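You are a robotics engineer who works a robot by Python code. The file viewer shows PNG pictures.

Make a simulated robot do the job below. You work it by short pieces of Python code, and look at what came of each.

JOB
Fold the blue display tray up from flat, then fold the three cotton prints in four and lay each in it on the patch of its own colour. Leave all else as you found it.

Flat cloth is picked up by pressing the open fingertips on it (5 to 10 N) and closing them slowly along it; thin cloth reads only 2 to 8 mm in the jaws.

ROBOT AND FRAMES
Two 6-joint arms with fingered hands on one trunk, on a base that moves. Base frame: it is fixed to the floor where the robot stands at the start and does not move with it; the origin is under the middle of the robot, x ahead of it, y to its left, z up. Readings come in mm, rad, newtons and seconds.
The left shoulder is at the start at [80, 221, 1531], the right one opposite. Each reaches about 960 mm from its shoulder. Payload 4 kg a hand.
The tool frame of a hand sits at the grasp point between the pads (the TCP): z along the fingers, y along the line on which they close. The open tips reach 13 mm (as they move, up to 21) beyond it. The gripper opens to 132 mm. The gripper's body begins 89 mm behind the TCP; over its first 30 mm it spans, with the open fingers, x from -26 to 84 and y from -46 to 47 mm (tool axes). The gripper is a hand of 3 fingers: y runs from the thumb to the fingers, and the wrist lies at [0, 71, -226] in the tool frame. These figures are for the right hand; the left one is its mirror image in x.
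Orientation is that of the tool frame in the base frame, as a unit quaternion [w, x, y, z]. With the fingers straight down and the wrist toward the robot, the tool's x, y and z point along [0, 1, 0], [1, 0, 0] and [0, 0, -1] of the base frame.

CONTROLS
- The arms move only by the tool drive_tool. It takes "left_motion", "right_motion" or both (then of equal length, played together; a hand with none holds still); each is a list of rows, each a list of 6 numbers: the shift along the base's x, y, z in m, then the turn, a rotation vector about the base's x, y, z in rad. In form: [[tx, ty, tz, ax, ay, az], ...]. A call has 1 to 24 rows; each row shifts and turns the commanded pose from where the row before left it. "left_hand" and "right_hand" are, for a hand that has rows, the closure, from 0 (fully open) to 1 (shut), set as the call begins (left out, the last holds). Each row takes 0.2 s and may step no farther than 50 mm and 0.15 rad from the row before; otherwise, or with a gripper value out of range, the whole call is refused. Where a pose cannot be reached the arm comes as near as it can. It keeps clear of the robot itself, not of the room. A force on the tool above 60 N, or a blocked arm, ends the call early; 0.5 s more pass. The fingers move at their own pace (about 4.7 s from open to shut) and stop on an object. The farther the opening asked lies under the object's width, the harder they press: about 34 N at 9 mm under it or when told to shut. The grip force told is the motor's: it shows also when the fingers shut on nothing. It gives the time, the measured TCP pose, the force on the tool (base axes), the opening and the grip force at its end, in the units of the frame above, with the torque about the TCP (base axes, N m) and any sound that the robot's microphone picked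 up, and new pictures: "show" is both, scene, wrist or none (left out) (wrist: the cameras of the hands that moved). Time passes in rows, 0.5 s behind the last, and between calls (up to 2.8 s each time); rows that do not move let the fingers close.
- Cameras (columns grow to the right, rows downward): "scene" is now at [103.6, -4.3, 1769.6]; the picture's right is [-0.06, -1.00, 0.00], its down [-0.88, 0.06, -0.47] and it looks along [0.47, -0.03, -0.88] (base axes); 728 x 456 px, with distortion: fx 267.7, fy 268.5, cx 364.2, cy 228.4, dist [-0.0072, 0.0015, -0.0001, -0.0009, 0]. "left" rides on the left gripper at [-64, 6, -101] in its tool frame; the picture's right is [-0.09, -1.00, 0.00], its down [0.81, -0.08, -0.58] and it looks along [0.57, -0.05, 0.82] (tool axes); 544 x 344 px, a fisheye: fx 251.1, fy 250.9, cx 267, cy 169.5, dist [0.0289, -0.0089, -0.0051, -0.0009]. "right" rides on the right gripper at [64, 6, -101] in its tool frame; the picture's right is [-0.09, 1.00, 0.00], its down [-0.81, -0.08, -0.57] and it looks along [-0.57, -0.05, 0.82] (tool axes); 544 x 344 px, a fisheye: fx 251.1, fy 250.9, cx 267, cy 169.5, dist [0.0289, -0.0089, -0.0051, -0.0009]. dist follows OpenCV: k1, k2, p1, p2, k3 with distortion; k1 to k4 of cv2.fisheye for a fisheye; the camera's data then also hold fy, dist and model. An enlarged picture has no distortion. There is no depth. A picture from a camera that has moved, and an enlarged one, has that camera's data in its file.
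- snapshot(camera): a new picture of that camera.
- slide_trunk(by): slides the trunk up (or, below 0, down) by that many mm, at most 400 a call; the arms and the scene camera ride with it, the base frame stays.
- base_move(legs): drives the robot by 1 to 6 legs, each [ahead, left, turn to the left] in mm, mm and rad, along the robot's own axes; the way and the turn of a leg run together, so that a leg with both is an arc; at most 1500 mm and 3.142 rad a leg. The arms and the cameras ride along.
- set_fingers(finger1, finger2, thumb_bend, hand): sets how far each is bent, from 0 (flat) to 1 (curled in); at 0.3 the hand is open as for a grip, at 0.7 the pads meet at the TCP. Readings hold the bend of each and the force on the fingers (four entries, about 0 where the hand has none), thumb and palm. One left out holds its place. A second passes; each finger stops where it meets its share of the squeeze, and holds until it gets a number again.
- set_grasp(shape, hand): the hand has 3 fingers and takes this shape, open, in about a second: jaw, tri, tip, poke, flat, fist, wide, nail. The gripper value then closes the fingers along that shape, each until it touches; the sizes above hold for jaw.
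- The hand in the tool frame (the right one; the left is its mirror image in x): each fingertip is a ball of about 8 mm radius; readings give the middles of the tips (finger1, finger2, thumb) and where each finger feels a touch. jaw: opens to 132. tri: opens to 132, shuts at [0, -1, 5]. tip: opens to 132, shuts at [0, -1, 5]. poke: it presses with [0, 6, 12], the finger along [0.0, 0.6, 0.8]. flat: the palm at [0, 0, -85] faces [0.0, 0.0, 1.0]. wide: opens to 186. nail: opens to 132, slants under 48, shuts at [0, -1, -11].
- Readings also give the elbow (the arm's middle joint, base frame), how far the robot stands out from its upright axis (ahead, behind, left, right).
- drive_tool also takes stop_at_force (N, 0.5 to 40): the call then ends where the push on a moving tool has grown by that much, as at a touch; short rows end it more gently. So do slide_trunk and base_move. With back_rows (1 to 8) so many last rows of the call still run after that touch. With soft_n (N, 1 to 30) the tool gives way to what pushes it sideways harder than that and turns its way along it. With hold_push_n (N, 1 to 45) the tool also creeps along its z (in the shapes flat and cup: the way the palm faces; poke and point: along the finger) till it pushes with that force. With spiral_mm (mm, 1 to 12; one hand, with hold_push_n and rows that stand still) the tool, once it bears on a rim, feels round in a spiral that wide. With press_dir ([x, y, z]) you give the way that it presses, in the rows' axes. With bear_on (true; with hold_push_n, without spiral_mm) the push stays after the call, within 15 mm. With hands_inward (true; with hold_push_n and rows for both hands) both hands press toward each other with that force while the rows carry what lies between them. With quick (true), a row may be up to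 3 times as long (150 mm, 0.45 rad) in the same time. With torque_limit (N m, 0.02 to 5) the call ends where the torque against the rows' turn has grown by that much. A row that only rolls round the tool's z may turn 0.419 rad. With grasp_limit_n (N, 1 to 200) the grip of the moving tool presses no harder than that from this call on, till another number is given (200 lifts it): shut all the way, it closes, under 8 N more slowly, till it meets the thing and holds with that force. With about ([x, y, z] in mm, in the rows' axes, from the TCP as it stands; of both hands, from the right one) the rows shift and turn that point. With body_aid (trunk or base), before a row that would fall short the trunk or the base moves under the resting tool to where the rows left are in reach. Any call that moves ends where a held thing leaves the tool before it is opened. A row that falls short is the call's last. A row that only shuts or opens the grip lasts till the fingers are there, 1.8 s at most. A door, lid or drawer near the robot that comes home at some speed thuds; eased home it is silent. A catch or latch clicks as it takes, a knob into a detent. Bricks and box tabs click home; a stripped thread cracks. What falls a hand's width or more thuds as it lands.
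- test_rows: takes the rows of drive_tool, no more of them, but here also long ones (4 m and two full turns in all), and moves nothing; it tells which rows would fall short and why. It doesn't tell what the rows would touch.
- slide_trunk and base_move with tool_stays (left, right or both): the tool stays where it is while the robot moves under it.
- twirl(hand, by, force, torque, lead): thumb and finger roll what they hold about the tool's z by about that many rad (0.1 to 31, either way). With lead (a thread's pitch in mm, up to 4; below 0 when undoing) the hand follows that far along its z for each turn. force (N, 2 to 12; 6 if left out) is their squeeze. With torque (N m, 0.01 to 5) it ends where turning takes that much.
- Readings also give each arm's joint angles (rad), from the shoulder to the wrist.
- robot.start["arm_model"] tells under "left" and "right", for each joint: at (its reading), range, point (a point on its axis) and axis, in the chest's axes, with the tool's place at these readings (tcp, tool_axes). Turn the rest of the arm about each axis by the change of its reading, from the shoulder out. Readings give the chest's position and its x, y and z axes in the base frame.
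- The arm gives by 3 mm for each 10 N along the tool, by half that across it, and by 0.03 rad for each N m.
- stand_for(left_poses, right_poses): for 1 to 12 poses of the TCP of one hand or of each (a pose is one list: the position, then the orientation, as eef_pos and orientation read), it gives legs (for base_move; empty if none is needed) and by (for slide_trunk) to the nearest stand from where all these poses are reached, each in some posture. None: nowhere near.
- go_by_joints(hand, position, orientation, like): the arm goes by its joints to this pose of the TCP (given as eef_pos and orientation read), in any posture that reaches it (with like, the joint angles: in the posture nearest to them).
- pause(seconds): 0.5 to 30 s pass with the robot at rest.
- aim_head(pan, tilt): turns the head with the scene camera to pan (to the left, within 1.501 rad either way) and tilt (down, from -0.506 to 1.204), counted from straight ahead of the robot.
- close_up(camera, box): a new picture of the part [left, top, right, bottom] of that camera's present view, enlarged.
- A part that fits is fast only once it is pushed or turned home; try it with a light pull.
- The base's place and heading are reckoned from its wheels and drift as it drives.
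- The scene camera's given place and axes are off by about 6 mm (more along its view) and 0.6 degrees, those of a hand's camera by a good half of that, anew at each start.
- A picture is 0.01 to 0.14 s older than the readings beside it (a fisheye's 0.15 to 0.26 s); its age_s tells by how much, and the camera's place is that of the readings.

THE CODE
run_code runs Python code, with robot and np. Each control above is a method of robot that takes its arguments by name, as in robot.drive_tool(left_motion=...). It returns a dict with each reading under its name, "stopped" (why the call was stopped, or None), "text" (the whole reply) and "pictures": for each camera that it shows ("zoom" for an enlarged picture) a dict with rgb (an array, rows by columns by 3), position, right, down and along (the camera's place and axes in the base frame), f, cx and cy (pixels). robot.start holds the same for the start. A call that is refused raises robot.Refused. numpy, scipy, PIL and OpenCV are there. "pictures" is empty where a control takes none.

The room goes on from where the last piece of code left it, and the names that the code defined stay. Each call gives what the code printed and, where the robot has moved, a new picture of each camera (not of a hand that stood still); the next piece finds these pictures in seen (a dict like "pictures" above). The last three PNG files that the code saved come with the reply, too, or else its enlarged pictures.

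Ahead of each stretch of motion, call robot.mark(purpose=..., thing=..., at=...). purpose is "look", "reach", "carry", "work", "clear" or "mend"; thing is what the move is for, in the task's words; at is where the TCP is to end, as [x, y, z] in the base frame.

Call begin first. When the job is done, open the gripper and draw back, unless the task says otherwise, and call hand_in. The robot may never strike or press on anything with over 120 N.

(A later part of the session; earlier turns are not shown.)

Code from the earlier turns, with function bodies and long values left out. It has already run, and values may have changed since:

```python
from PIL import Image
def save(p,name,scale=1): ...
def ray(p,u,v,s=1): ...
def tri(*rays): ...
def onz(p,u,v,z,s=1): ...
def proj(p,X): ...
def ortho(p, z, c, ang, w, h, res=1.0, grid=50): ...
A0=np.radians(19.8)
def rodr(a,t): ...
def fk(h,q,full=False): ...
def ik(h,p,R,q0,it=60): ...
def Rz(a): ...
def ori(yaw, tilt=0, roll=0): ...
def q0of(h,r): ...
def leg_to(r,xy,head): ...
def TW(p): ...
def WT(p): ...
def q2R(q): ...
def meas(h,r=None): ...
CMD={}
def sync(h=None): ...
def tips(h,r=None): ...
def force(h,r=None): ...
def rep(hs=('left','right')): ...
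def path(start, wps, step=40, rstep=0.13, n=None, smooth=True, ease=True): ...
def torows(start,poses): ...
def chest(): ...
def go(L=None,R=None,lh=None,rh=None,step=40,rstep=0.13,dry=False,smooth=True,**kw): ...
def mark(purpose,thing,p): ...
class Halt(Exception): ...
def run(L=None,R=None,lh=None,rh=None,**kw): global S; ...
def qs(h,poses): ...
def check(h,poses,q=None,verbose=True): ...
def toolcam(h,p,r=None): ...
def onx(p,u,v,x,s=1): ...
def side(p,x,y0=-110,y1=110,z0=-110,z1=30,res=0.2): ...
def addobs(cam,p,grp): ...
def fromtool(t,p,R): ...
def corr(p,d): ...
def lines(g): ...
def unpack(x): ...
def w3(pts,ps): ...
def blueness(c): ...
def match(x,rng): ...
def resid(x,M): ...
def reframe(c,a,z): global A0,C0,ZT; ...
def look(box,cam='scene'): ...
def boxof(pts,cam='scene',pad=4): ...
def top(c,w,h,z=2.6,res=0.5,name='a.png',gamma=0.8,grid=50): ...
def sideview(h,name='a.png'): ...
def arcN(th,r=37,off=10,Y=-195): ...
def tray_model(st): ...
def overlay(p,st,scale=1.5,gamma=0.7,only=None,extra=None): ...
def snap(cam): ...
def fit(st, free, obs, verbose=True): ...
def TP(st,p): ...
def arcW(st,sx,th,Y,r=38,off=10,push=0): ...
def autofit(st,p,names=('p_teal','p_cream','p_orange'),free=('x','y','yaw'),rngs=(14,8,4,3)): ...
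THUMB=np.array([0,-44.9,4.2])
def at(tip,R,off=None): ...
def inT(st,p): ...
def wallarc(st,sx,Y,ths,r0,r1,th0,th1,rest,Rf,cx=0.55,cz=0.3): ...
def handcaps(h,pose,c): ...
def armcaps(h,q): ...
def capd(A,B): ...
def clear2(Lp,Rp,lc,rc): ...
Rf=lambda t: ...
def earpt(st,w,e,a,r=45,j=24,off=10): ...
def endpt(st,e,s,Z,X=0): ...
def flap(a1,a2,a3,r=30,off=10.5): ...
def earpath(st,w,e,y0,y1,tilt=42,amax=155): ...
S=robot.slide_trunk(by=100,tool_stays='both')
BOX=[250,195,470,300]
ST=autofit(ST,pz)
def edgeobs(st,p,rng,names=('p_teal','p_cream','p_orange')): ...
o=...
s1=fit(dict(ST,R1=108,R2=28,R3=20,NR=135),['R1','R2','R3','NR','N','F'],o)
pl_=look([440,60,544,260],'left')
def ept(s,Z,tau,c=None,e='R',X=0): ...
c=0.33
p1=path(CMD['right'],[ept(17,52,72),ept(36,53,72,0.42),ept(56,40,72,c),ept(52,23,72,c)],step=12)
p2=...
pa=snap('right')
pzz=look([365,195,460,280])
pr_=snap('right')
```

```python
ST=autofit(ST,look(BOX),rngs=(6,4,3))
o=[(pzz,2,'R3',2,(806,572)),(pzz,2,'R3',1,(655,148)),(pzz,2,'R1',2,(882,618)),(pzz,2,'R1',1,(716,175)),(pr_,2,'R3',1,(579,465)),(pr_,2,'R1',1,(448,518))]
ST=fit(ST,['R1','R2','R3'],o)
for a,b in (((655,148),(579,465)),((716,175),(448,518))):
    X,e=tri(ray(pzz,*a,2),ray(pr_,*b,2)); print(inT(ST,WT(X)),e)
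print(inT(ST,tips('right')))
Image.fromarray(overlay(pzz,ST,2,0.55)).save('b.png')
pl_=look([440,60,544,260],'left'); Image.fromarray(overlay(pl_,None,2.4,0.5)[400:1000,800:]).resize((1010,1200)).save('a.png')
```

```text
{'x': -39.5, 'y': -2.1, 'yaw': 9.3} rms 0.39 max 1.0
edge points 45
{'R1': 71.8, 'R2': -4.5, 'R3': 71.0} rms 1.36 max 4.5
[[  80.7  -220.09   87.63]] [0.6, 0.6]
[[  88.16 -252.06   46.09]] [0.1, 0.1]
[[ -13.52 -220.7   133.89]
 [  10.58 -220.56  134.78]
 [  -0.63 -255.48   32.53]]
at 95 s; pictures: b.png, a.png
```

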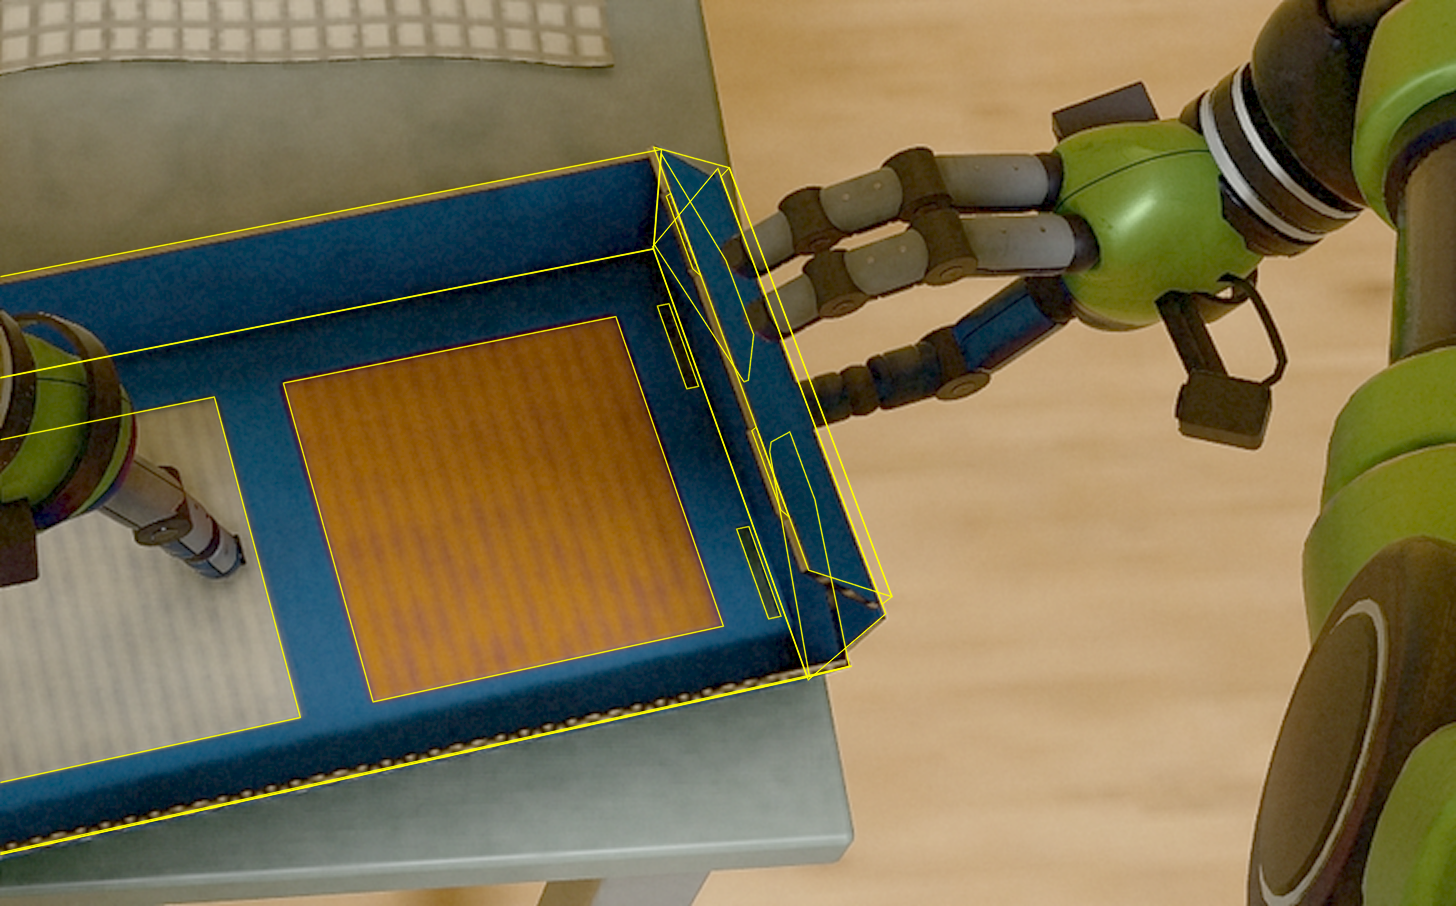

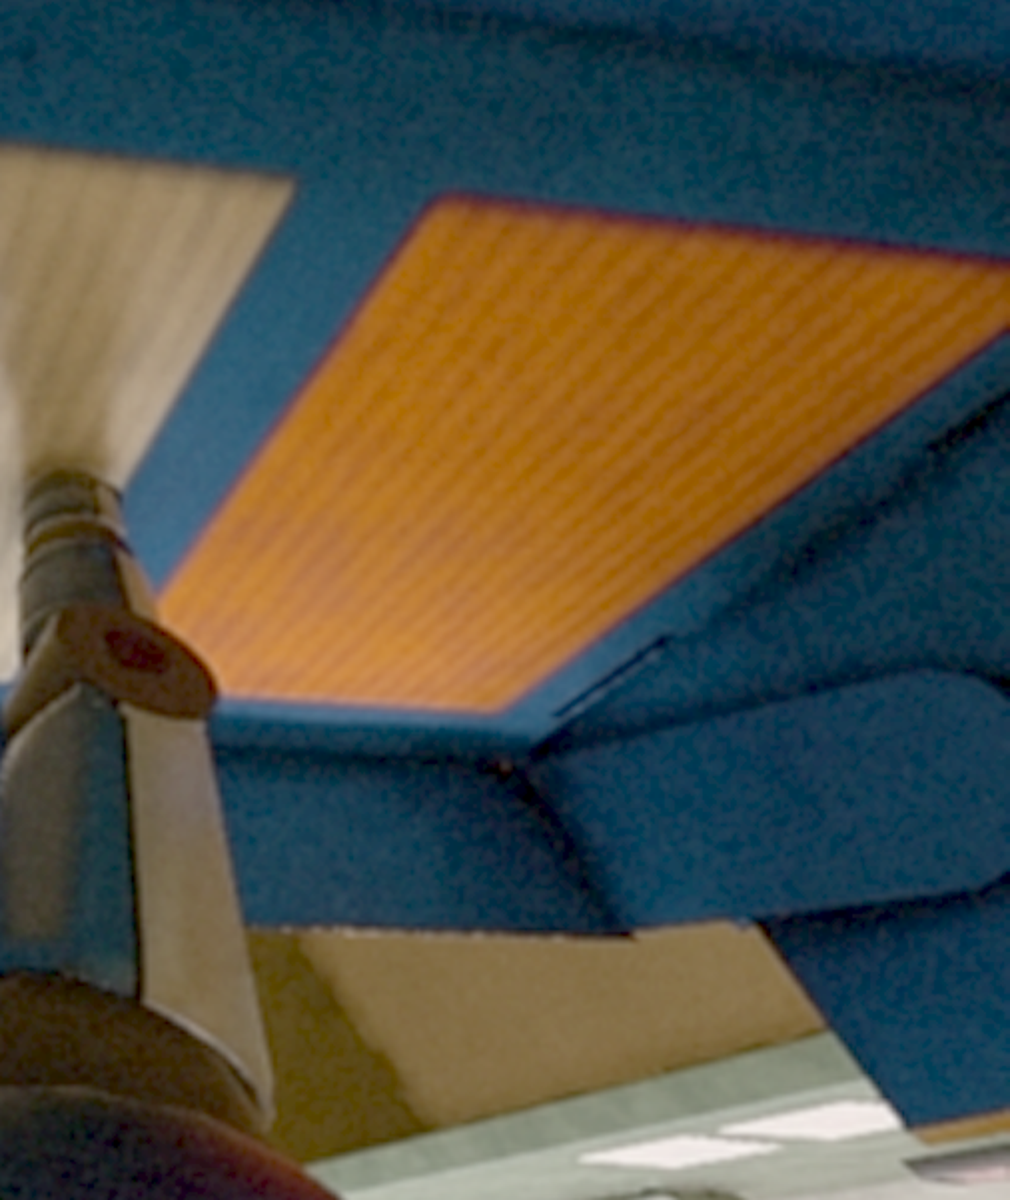

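```python
def tryposes(h,poses,dz,q):
    c,Rc=chest(); c=c+[0,0,dz]; out=[]
    for p,R in poses:
        q,ep,er=ik(h,Rc.T@(TW(p)-c)+[0,0,5],Rc.T@Rz(A0)@R,q,100); out.append(np.r_[q,ep])
    return np.array(out)
print(S['chest position'],S['trunk travel left (down, up)'])
for dz in (0,50,100):
    for Y in (-60,0,80):
        for tl_ in (0,8):
            print(dz,Y,tl_,tryposes('left',[(TP(ST,(0,Y,27)),ori(9.3,tl_)),(TP(ST,(0,Y,60)),ori(9.3,tl_))],dz,np.array([-.3,.1,1.4,.1,-1.9,.3]))[:,[2,4,6]].ravel())
    print('  -171',tryposes('left',[(TP(ST,(0,0,27)),ori(-170.7,0))],dz,np.array([-.3,.1,1.4,-.1,-1,-2.6])))
    print('  right',tryposes('right',[ept(14,30,72,.4),ept(14,30,60,.5),ept(12,24,0,.9)],dz,q0of('right',S))[:,[2,4,6]].ravel())
```

```text
[206.8, -181.1, 1483.5] [-733.0, 107.0]
0 -60 0 [ 0.8  -1.91  0.01  0.96 -2.01  4.2 ]
0 -60 8 [ 1.   -1.88  0.    1.13 -1.98  0.02]
0 0 0 [ 1.03 -2.01  6.18  1.16 -2.01 29.84]
0 0 8 [ 1.2  -1.98  0.    1.31 -2.01 15.16]
0 80 0 [ 1.24 -2.01 33.64  1.36 -2.01 58.56]
0 80 8 [ 1.38 -2.01 14.85  1.49 -2.01 38.2 ]
  -171 [[-0.59  0.08  1.5  -0.54 -1.11 -2.25  0.01]]
  right [ 0.75 -1.59  0.01  1.03 -1.59  0.    1.37 -1.53  0.  ]
50 -60 0 [ 0.31 -1.63  0.03  0.7  -1.85  0.  ]
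50 -60 8 [ 0.74 -1.7   0.01  0.92 -1.82  0.  ]
50 0 0 [ 0.78 -1.85  0.    0.96 -1.98  0.  ]
50 0 8 [ 0.99 -1.82  0.01  1.13 -1.93  0.03]
50 80 0 [ 1.02 -1.99  0.01  1.17 -2.01 20.73]
50 80 8 [ 1.19 -1.92  0.    1.32 -2.01  2.97]
  -171 [[-0.59  0.1   1.32 -0.59 -0.98 -2.15  0.02]]
  right [   0.14   -1.25    8.3     0.03   -0.87 1044.39    0.03   -1.72 1190.87]
100 -60 0 [ 0.53 -1.67 30.55  0.03 -1.47 11.36]
100 -60 8 [  0.03  -1.28   8.86   0.03  -1.74 970.03]
100 0 0 [   0.1    -1.47    5.31    0.03   -2.01 1013.06]
100 0 8 [ 0.67 -1.61  0.01  0.9  -1.75  0.  ]
100 80 0 [ 0.72 -1.78  0.01  0.94 -1.92  0.  ]
100 80 8 [ 0.95 -1.74  0.01  1.12 -1.86  0.04]
  -171 [[-0.59  0.16  1.1  -0.66 -0.84 -2.03  0.  ]]
  right [   0.03   -1.15   41.88    0.03   -0.98    7.75    0.03    1.86 1107.34]
at 95 s; pictures: none, as the robot has not moved
```

```python
c=0.33; yw=ST['yaw']
mark('clear','right end wall of the blue display tray',ept(50,22,56,c)[0])
run(None,path(CMD['right'],[ept(32,28,65,c),ept(50,21,56,c)],step=12,rstep=0.08)); rep(['right'])
mark('reach','long walls of the blue display tray',TP(ST,(0,-50,60)))
S=robot.slide_trunk(by=45,tool_stays='both')
pL,RL=CMD['left']
Lp=path(CMD['left'],[(pL+[0,0,18],RL),(TP(ST,(0,-5,45)),ori(60)),(TP(ST,(0,-48,56)),ori(yw))],step=30,rstep=0.14)
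print(check('left',Lp),clear2(Lp,[CMD['right']],0,c))
run(Lp); rep()
S=robot.set_grasp(shape='wide',hand='left'); print(S['left_fingertips'],S['left_opening'],S['left_bend'])
BOX=[250,200,470,305]
pz=look(BOX); ST=autofit(ST,pz,rngs=(6,4,3)); ST.update(R1=42,R2=0,R3=55); print(inT(ST,tips('left')))
Image.fromarray(overlay(pz,ST,2)).save('a.png'); pl_=snap('left'); Image.fromarray(overlay(pl_,ST,2,0.6)).save('b.png')
```

```text
t 96.8 stopped: None
  right p [   2.  -258.8   67.3] cmd-p [ 0.4  0.7 -0.1] drot [-0.003, 0.003, 0.001] F [-2.2  0.5 -0.6] open 87.6 grip 0.0 ff [0.0, 0.0, 0.0, 0.0, 0.0, 0.1] q [ 0.35  0.39  1.04  0.26 -1.58 -2.12]
left n 13 err [0.01 0.  ] margin [1.39 1.25 0.71 2.18 0.14 1.14] min|q5| 1.16 end [-0.48  0.56  0.74  0.41 -1.87  0.67]
True (97.8, 'cam/f2')
t 101.9 stopped: None
  left p [-31.7 -50.4  55.4] cmd-p [-0.1  0.9  0.6] drot [0.003, 0.005, -0.004] F [0.3 0.2 0.1] open 131.8 grip 0.0 ff [0.1, 0.0, 0.0, 0.1, 0.0, 0.0] q [-0.48  0.52  0.81  0.41 -1.88  0.69]
  right p [   2.7 -259.5   66.1] cmd-p [-0.2  1.4  1.1] drot [-0.003, 0.004, 0.004] F [-1.6  0.9 -1.2] open 87.6 grip 0.0 ff [0.0, 0.0, 0.0, 0.0, 0.0, 0.0] q [ 0.35  0.44  0.82  0.27 -1.41 -2.17]
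[[-12.2, 100.1, -12.4], [11.5, 102.8, -11.6], [-0.4, -102.1, -14.6]] 185.0 [0.04, 0.01, 0.19]
{'x': -39.3, 'y': -1.8, 'yaw': 9.4} rms 0.31 max 0.8
edge points 33
[[  99.83  -61.2    68.22]
 [ 102.48  -37.5    67.34]
 [-102.41  -49.85   69.42]]
at 103 s; pictures: scene, right, left, a.png, b.png
```

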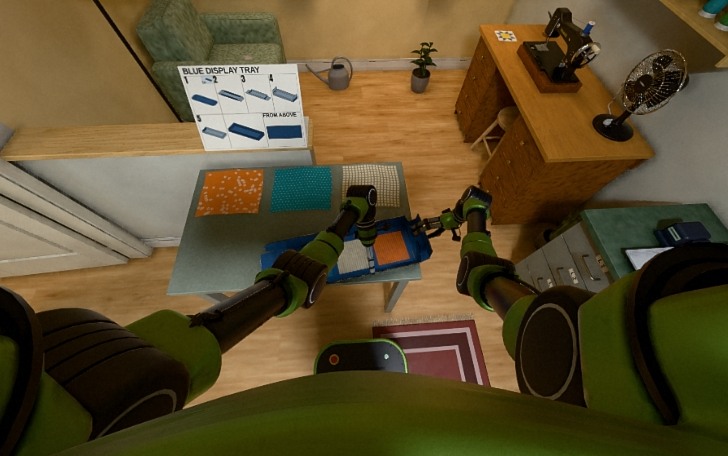

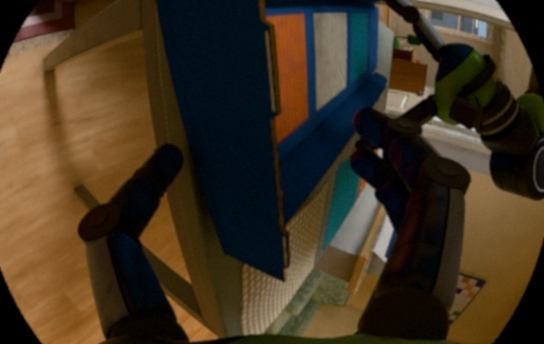

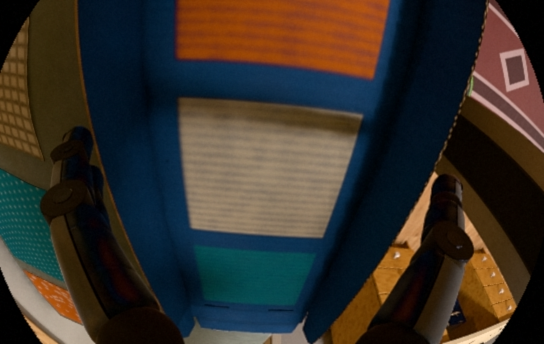

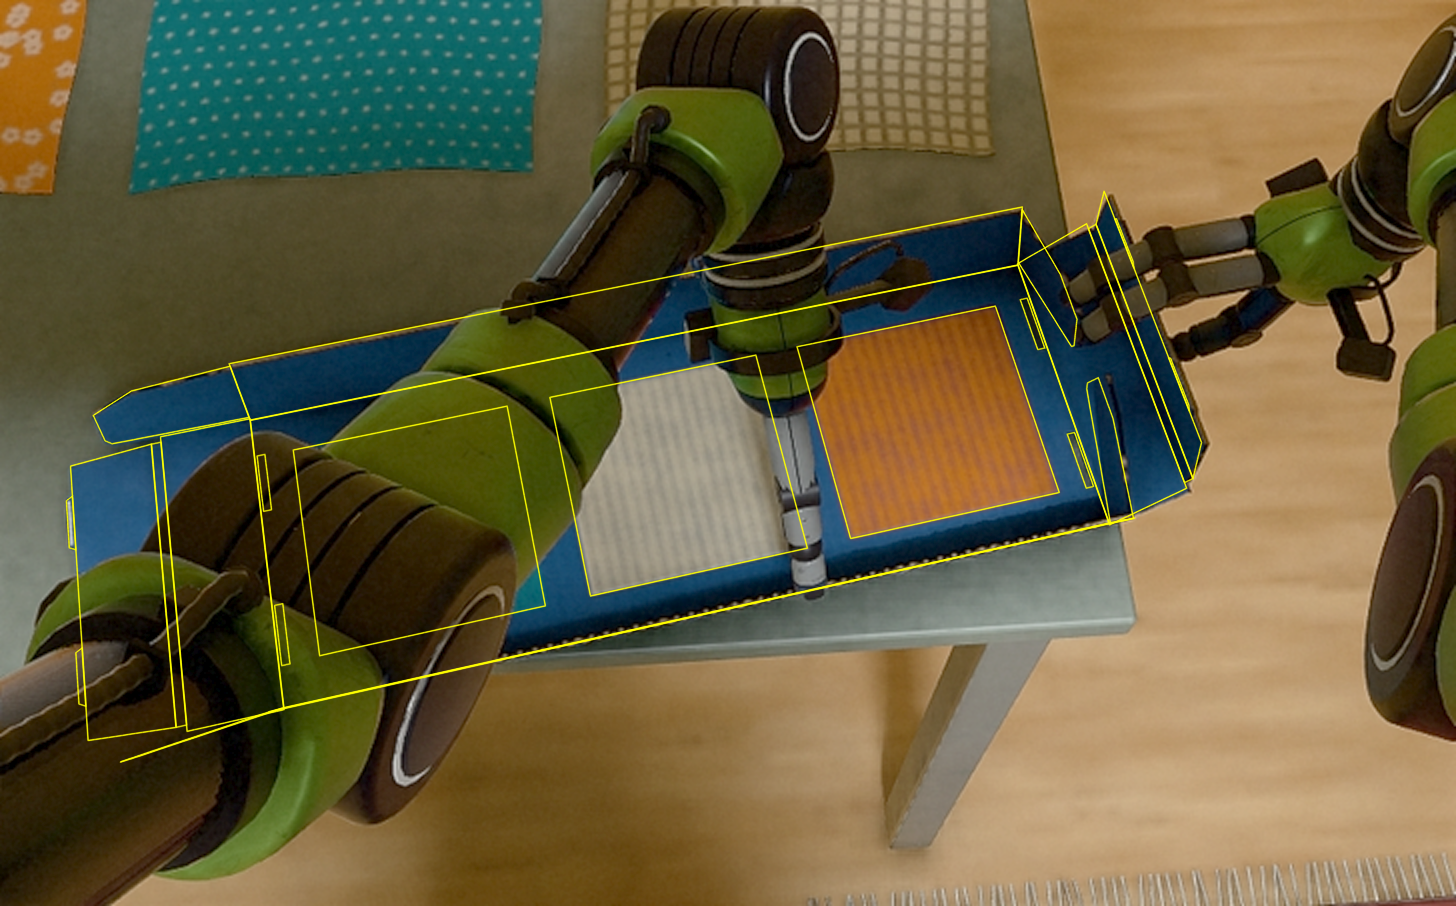

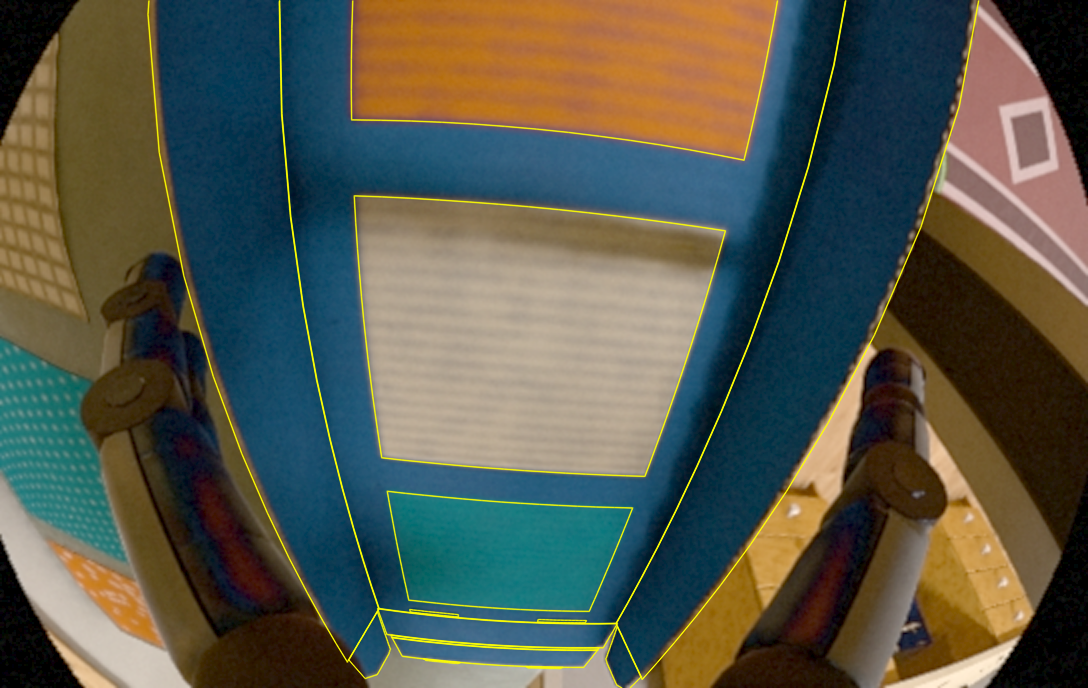

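```python
pL,RL=CMD['left']
mark('work','long walls of the blue display tray',np.r_[pL[:2],45])
run([(np.r_[pL[:2],z],RL) for z in (51,47,44.5,42,40,38,36,34)],stop_at_force=11); rep(['left']); print(inT(ST,tips('left')))
pL2=np.r_[pL[:2],meas('left')[0][2]-2]
```

```text
STOPPED stopped in row 8 (left hand): the force on the tool changed by as much as was asked; the commanded pose now lies on the row's line, as far along as the tool got
t 105.2 stopped: stopped in row 8 (left hand): the force on the tool changed by as much as was asked; the commanded pose now lies on the row's line, as far along as the tool got
  left p [-29.3 -50.9  40.4] cmd-p [0. 0. 0.] drot [0.0, 0.0, 0.0] F [0.4 0.7 5.2] open 184.8 grip 0.1 ff [0.2, 2.2, 0.0, 0.0, 2.4, 0.0] q [-0.48  0.56  0.7   0.41 -1.81  0.65]
[[ 103.49  -61.75   54.12]
 [ 102.45  -37.85   53.19]
 [-101.54  -50.     54.73]]
at 105 s; pictures: scene, left
```

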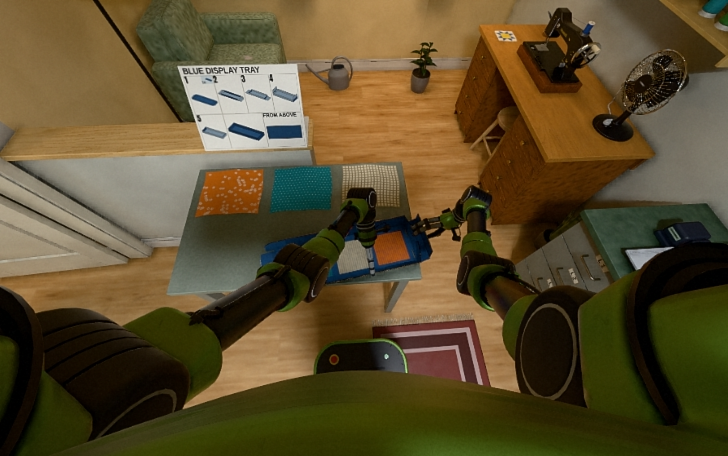

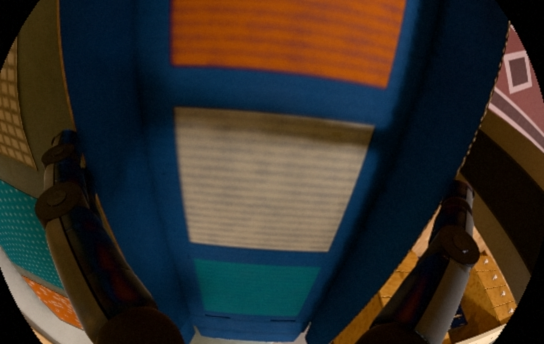

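```python
pL,RL=CMD['left']
run([(pL+[0,0,z],RL) for z in (-1.5,0.5,3,5.5,7.5,8)],lh=0.13); rep(['left']); print(inT(ST,tips('left')),S['left_fingertips'])
pz=look(BOX); ST=autofit(ST,pz,rngs=(6,4,3)); s1=dict(ST,N=88,F=88)
Image.fromarray(overlay(pz,s1,2)).save('a.png'); pl_=snap('left'); Image.fromarray(overlay(pl_,s1,2,0.6)).save('b.png')
```

```text
STOPPED stopped in row 6 (left hand): the held thing left the tool; the commanded pose is now the measured one
t 106.7 stopped: stopped in row 6 (left hand): the held thing left the tool; the commanded pose is now the measured one
  left p [-29.9 -51.4  46.4] cmd-p [0. 0. 0.] drot [0.0, 0.0, 0.0] F [ 1.1 -0.5  1.9] open 171.8 grip 0.1 ff [1.0, 0.9, 0.1, 0.0, 0.3, 0.0] q [-0.48  0.52  0.78  0.4  -1.84  0.68]
  right p [   1.7 -260.2   66.2] cmd-p [0.7 2.1 1. ] drot [-0.003, 0.004, 0.004] F [-1.6  0.7 -0.6] open 87.6 grip 0.1 ff [0.1, 0.0, 0.0, 0.0, 0.0, 0.0] q [ 0.36  0.44  0.83  0.27 -1.42 -2.17]
Traceback (most recent call last):
  File "code58", line 3, in <module>
    run([(pL+[0,0,z],RL) for z in (-1.5,0.5,3,5.5,7.5,8)],lh=0.13); rep(['left']); print(inT(ST,tips('left')),S['left_fingertips'])
    ~~~^^^^^^^^^^^^^^^^^^^^^^^^^^^^^^^^^^^^^^^^^^^^^^^^^^^^^^^^^^^
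  File "code13", line 39, in run
    if 'stop_at_force' not in kw: rep(); raise Halt('stopped')
                                         ^^^^^^^^^^^^^^^^^^^^^
Halt: stopped
at 107 s; pictures: scene, left
```

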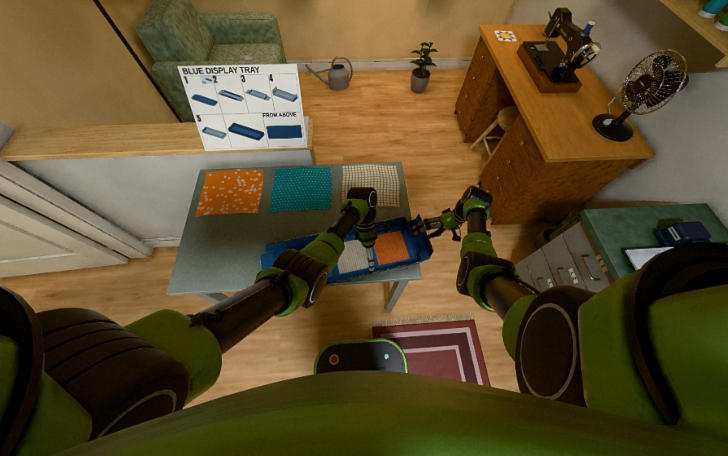

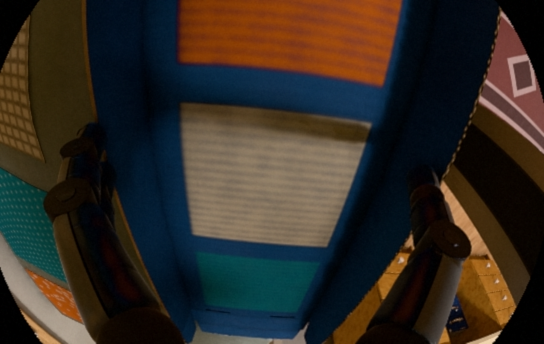

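```python
print(inT(ST,tips('left')),S['left_fingertips'],S.get('left_touch'),S['left_bend'])
pz=look(BOX); ST=autofit(ST,pz,rngs=(6,4,3))
Image.fromarray(overlay(pz,ST,2)).save('a.png'); pl_=snap('left'); Image.fromarray(overlay(pl_,ST,2,0.6)).save('b.png'); sideview('left','c.png')
```

```text
[[ 94.03 -61.94  55.11]
 [ 95.5  -37.73  55.32]
 [-87.13 -50.86  48.88]] [[-12.0, 93.0, -6.2], [12.2, 94.6, -6.5], [0.0, -88.2, -4.8]] [[-10.7, 93.3, 0.9], [12.2, 92.8, 0.3], None] [0.11, 0.11, 0.32]
{'x': -39.1, 'y': -1.7, 'yaw': 9.4} rms 0.32 max 0.7
edge points 32
at 107 s; pictures: a.png, b.png, c.png
```

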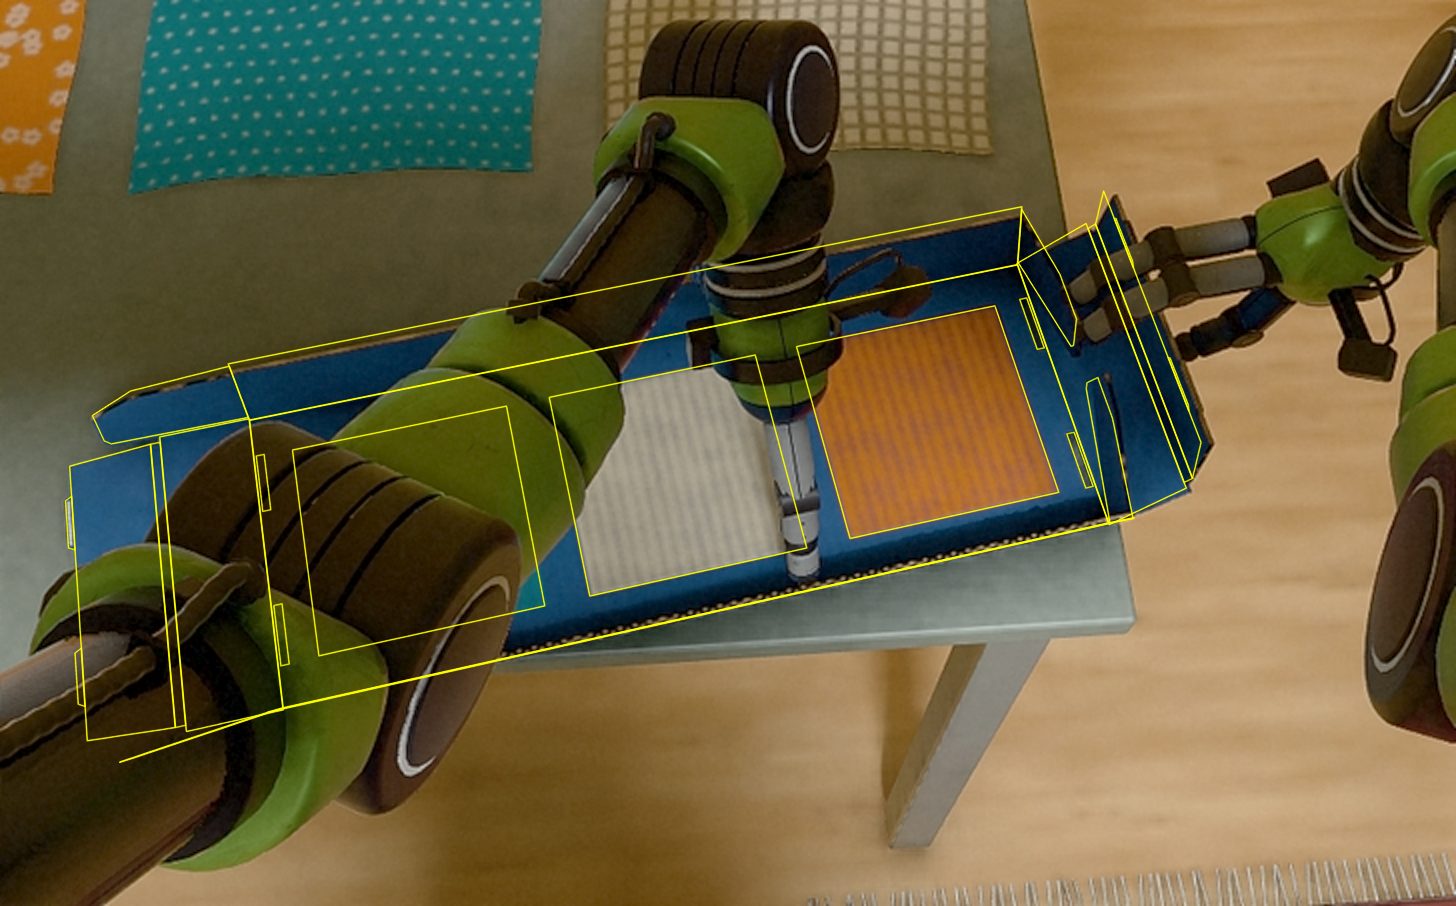

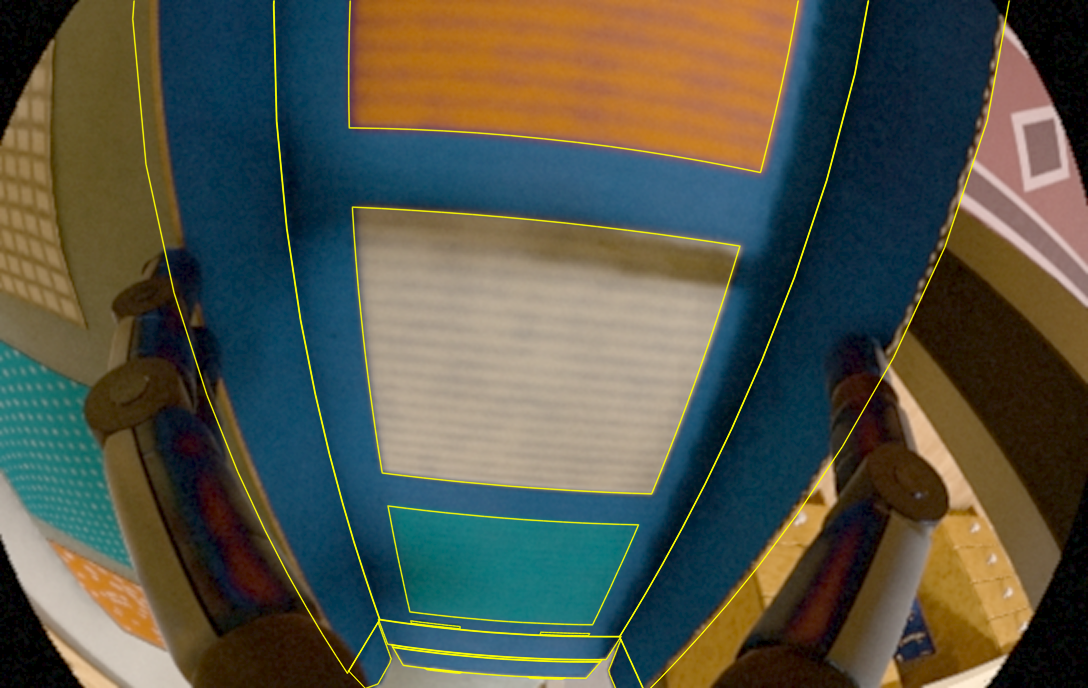

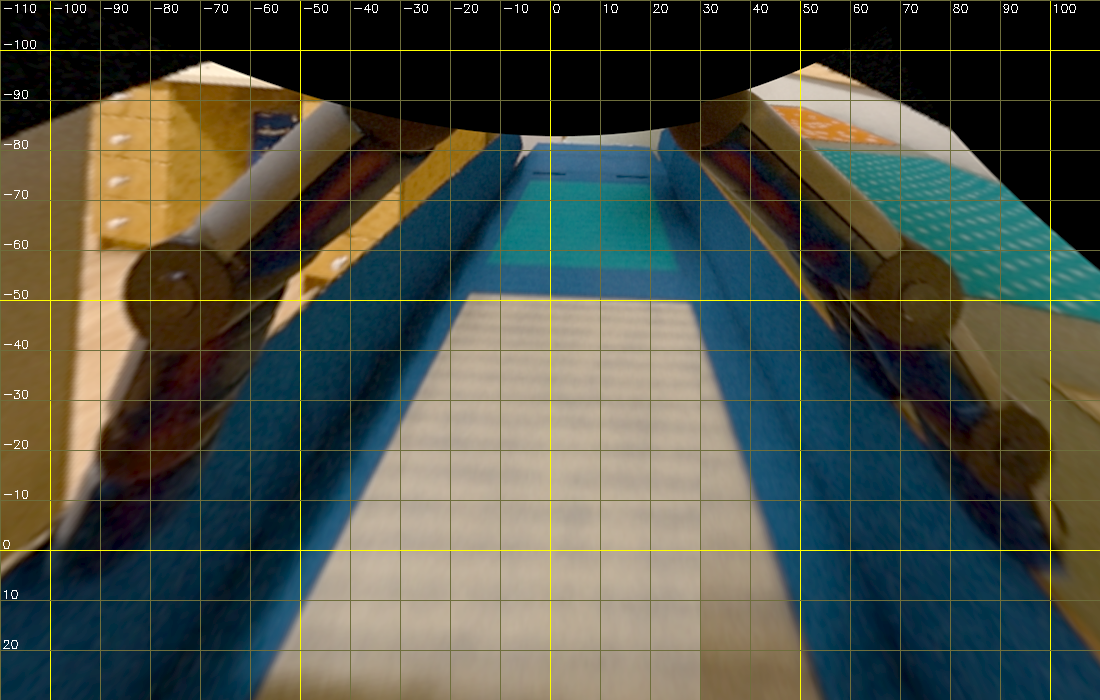

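```python
pL,RL=CMD['left']; RL=ori(ST['yaw'])
mark('mend','long walls of the blue display tray',np.r_[pL[:2],58])
run([(pL+[0,0,6],RL),(pL+[0,0,12],RL)])
S=robot.set_fingers(finger1=0.0,finger2=0.0,thumb_bend=0.0,hand='left'); print(S['left_fingertips'],S['left_opening'],S['left_bend'])
rep(['left']); print(inT(ST,tips('left'))); sideview('left','c.png')
```

```text
[[-11.9, 100.7, -9.8], [11.6, 102.7, -12.9], [0.4, -104.6, -15.3]] 189.4 [0.02, 0.0, 0.02]
t 108.7 stopped: None
  >> left_mean force: [0.09, -0.38, -0.39]
  >> right_mean force: [-2.31, -0.39, -1.13]
  left p [-30.4 -51.   59.2] cmd-p [ 0.5 -0.4 -0.8] drot [-0.0, -0.003, 0.004] F [-0.1 -0.5 -0.4] open 189.4 grip 0.0 ff [0.0, 0.0, 0.0, 0.0, 0.1, 0.0] q [-0.48  0.53  0.8   0.41 -1.89  0.68]
[[ 101.21  -62.34   68.72]
 [ 103.32  -38.85   71.83]
 [-104.02  -49.24   74.79]]
at 109 s; pictures: scene, left, c.png
```

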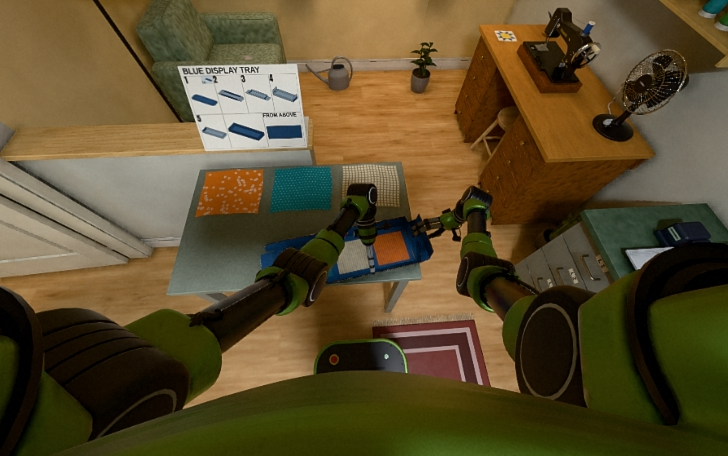

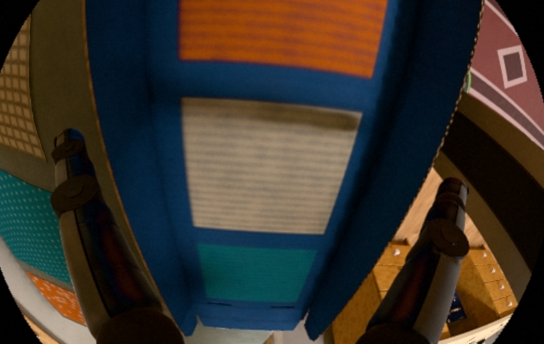

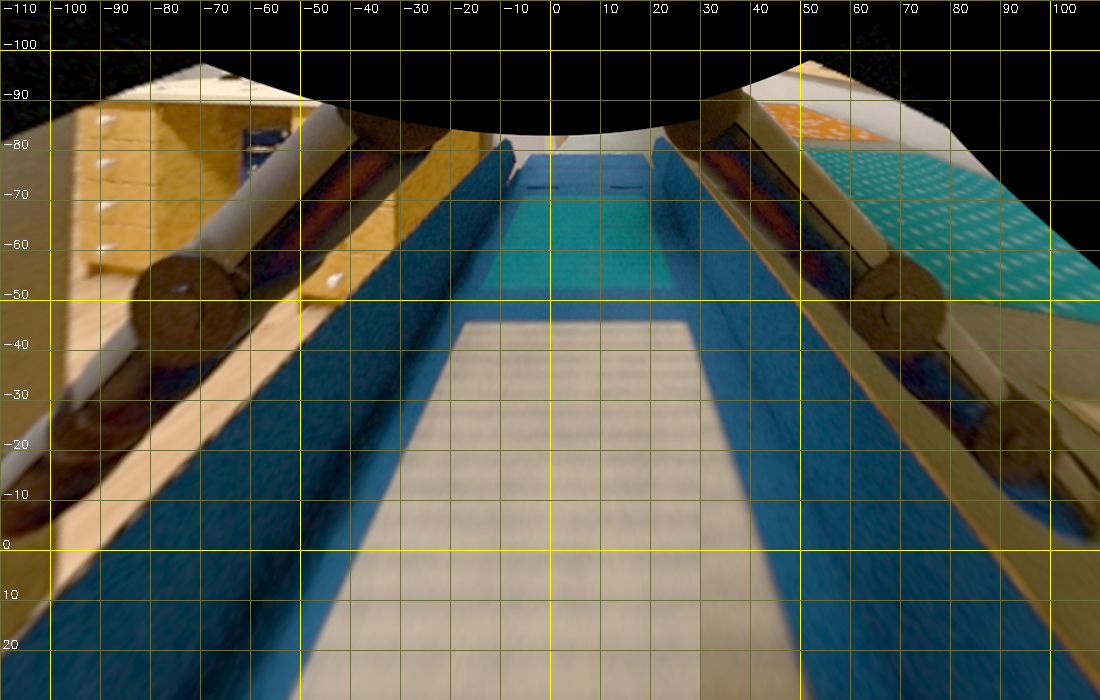

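```python
pL,_=CMD['left']; RL=ori(ST['yaw'],1.2); xy=pL[:2]+[-1.5,-0.2]
mark('work','long walls of the blue display tray',np.r_[xy,40])
run([(np.r_[xy,z],RL) for z in (52,45,40,37,35)]); rep(['left']); print(inT(ST,tips('left')))
if force('left')[2]>8:
    try: run([(np.r_[xy,z],RL) for z in (35,35.5,37,38.5,40,40.5,40.5)],lh=0.125)
    except Halt as e: print(e)
    rep(['left']); print(inT(ST,tips('left')),S['left_fingertips'])
pz=look(BOX); ST=autofit(ST,pz,rngs=(6,4,3)); s1=dict(ST,N=88,F=88)
Image.fromarray(overlay(pz,s1,2)).save('a.png'); pl_=snap('left'); Image.fromarray(overlay(pl_,s1,2,0.6)).save('b.png')
```

```text
t 110.3 stopped: None
  left p [-33.6 -51.9  38.5] cmd-p [ 2.2  0.3 -3.5] drot [0.004, -0.012, 0.007] F [-2.2 -0.4  8.6] open 193.9 grip 4.7 ff [0.4, 1.0, 0.0, 0.0, 7.7, 0.1] q [-0.48  0.55  0.7   0.4  -1.81  0.65]
[[ 101.69  -62.78   53.78]
 [ 100.66  -38.87   53.62]
 [-107.52  -49.28   52.94]]
t 112.6 stopped: None
  left p [-31.6 -51.2  41.1] cmd-p [ 0.2 -0.4 -0.6] drot [0.001, 0.001, 0.004] F [-0.6 -0.3  0.1] open 161.8 grip 0.1 ff [0.0, 0.1, 0.1, 0.1, 0.1, 0.0] q [-0.49  0.53  0.74  0.4  -1.82  0.66]
[[ 88.41 -62.65  47.64]
 [ 88.   -38.45  47.9 ]
 [-91.72 -50.14  44.64]] [[-12.3, 89.3, -4.6], [11.9, 88.8, -4.9], [-0.5, -90.9, -5.5]]
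{'x': -39.1, 'y': -2.0, 'yaw': 13.7} rms 0.34 max 0.6
edge points 8
at 113 s; pictures: scene, left, a.png, b.png
```

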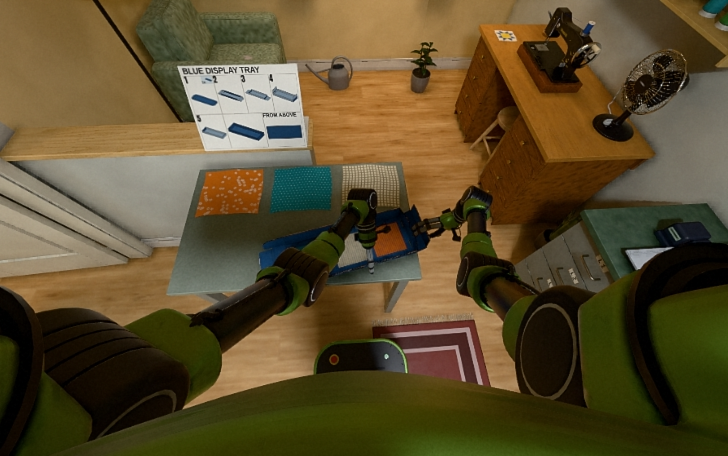

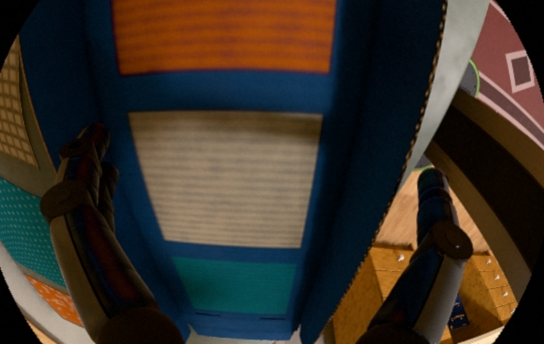

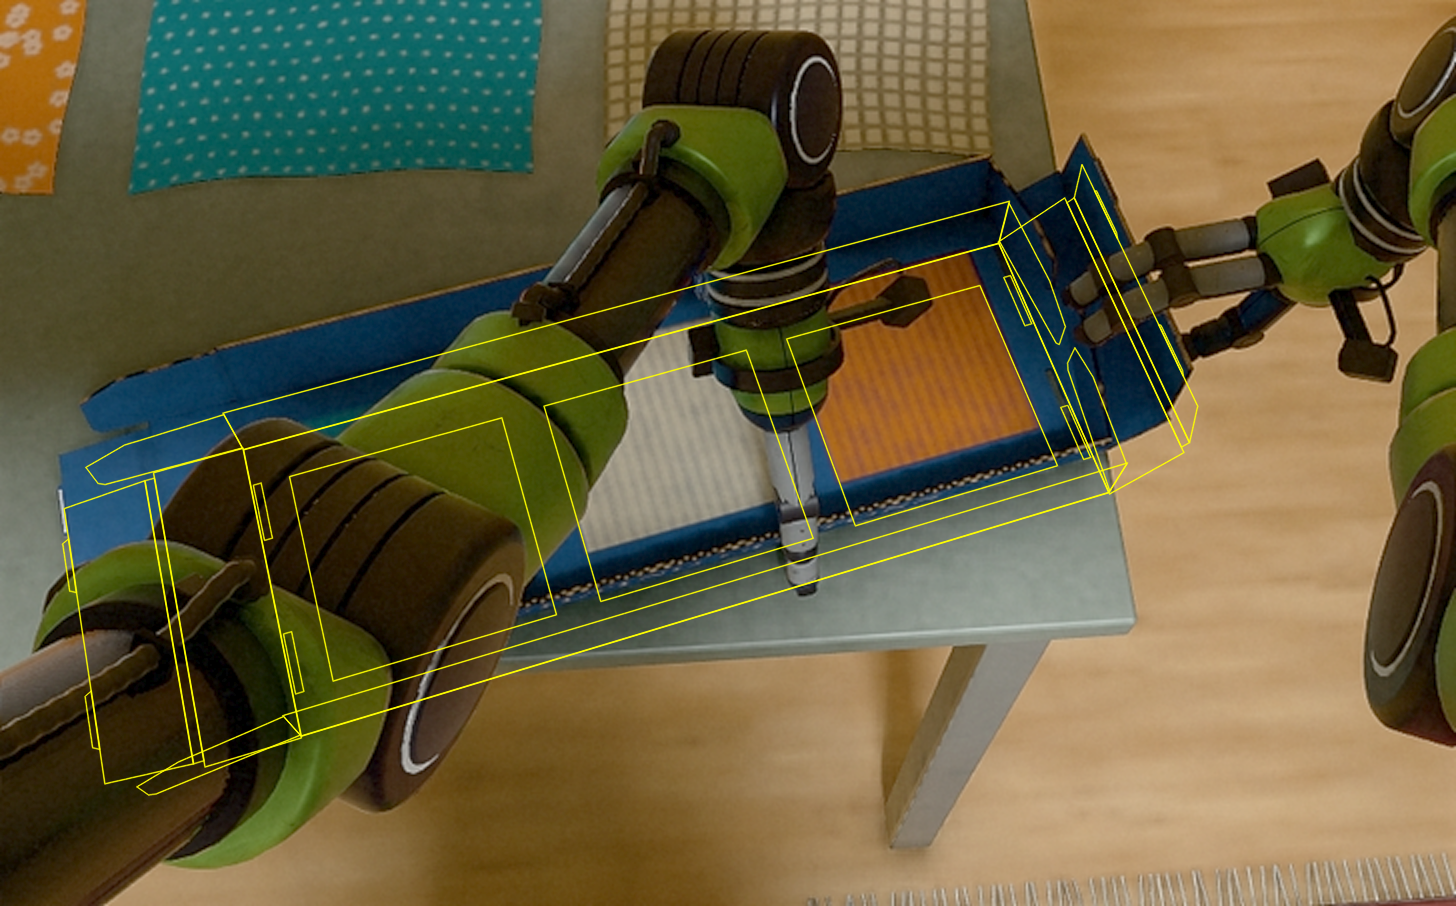

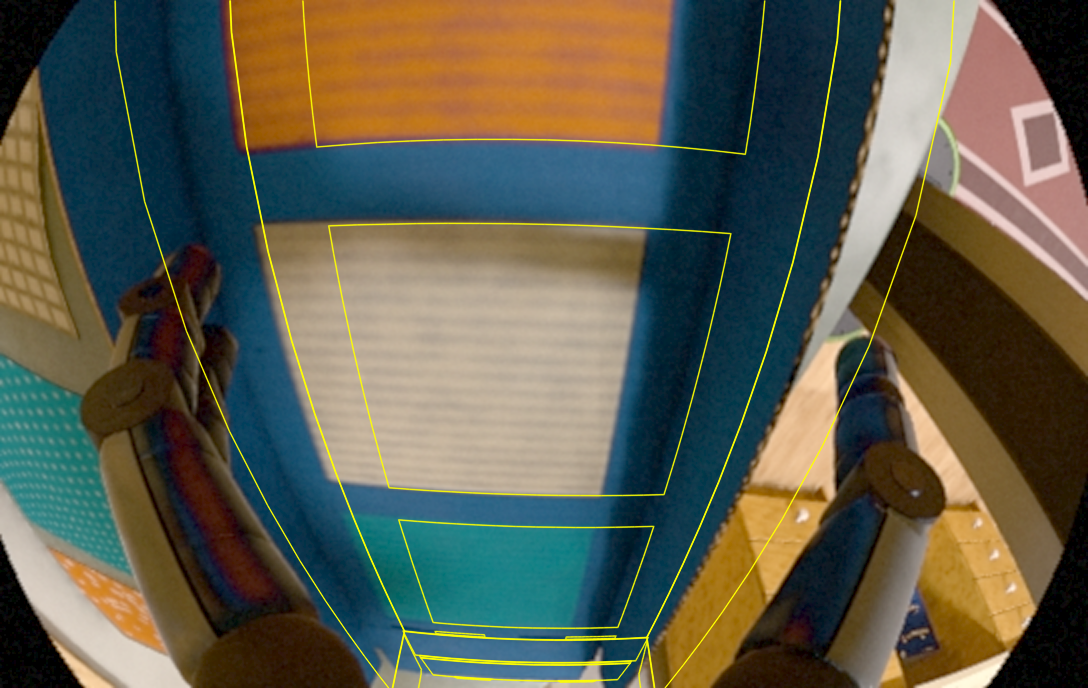

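```python
ST=autofit(dict(ST,x=-13,y=-2,yaw=13.7),pz); s2=autofit(ST,pl_,rngs=(6,4,3))
o=[(pl_,2,'N',(1,2),(883,60)),(pl_,2,'N',(1,2),(838,250)),(pl_,2,'N',(1,2),(765,450)),(pl_,2,'F',(1,2),(48,130)),(pl_,2,'F',(1,2),(85,280))]
s3=fit(s2,['N','F'],o)
o=[(pz,2,'N',(1,2),(650,569)),(pz,2,'N',(1,2),(950,486)),(pz,2,'F',(1,2),(400,301)),(pz,2,'F',(1,2),(900,178))]
s4=fit(ST,['N','F'],o)
print(inT(ST,tips('left')),inT(ST,tips('right')))
Image.fromarray(overlay(pz,s4,2)).save('a.png'); Image.fromarray(overlay(pl_,s3,2,0.6)).save('b.png')
```

```text
{'x': -11.5, 'y': 4.6, 'yaw': 13.0} rms 0.36 max 0.7
edge points 26
{'x': -11.5, 'y': 3.9, 'yaw': 12.8} rms 0.34 max 0.9
edge points 52
{'N': 77.6, 'F': 79.4} rms 0.41 max 0.6
{'N': 76.4, 'F': 76.1} rms 0.59 max 0.9
[[  56.    -68.01   47.64]
 [  57.11  -43.83   47.9 ]
 [-122.99  -44.21   44.64]] [[ -57.17 -226.89  107.25]
 [ -33.1  -228.11  108.06]
 [ -47.57 -287.33   19.93]]
at 113 s; pictures: a.png, b.png
```

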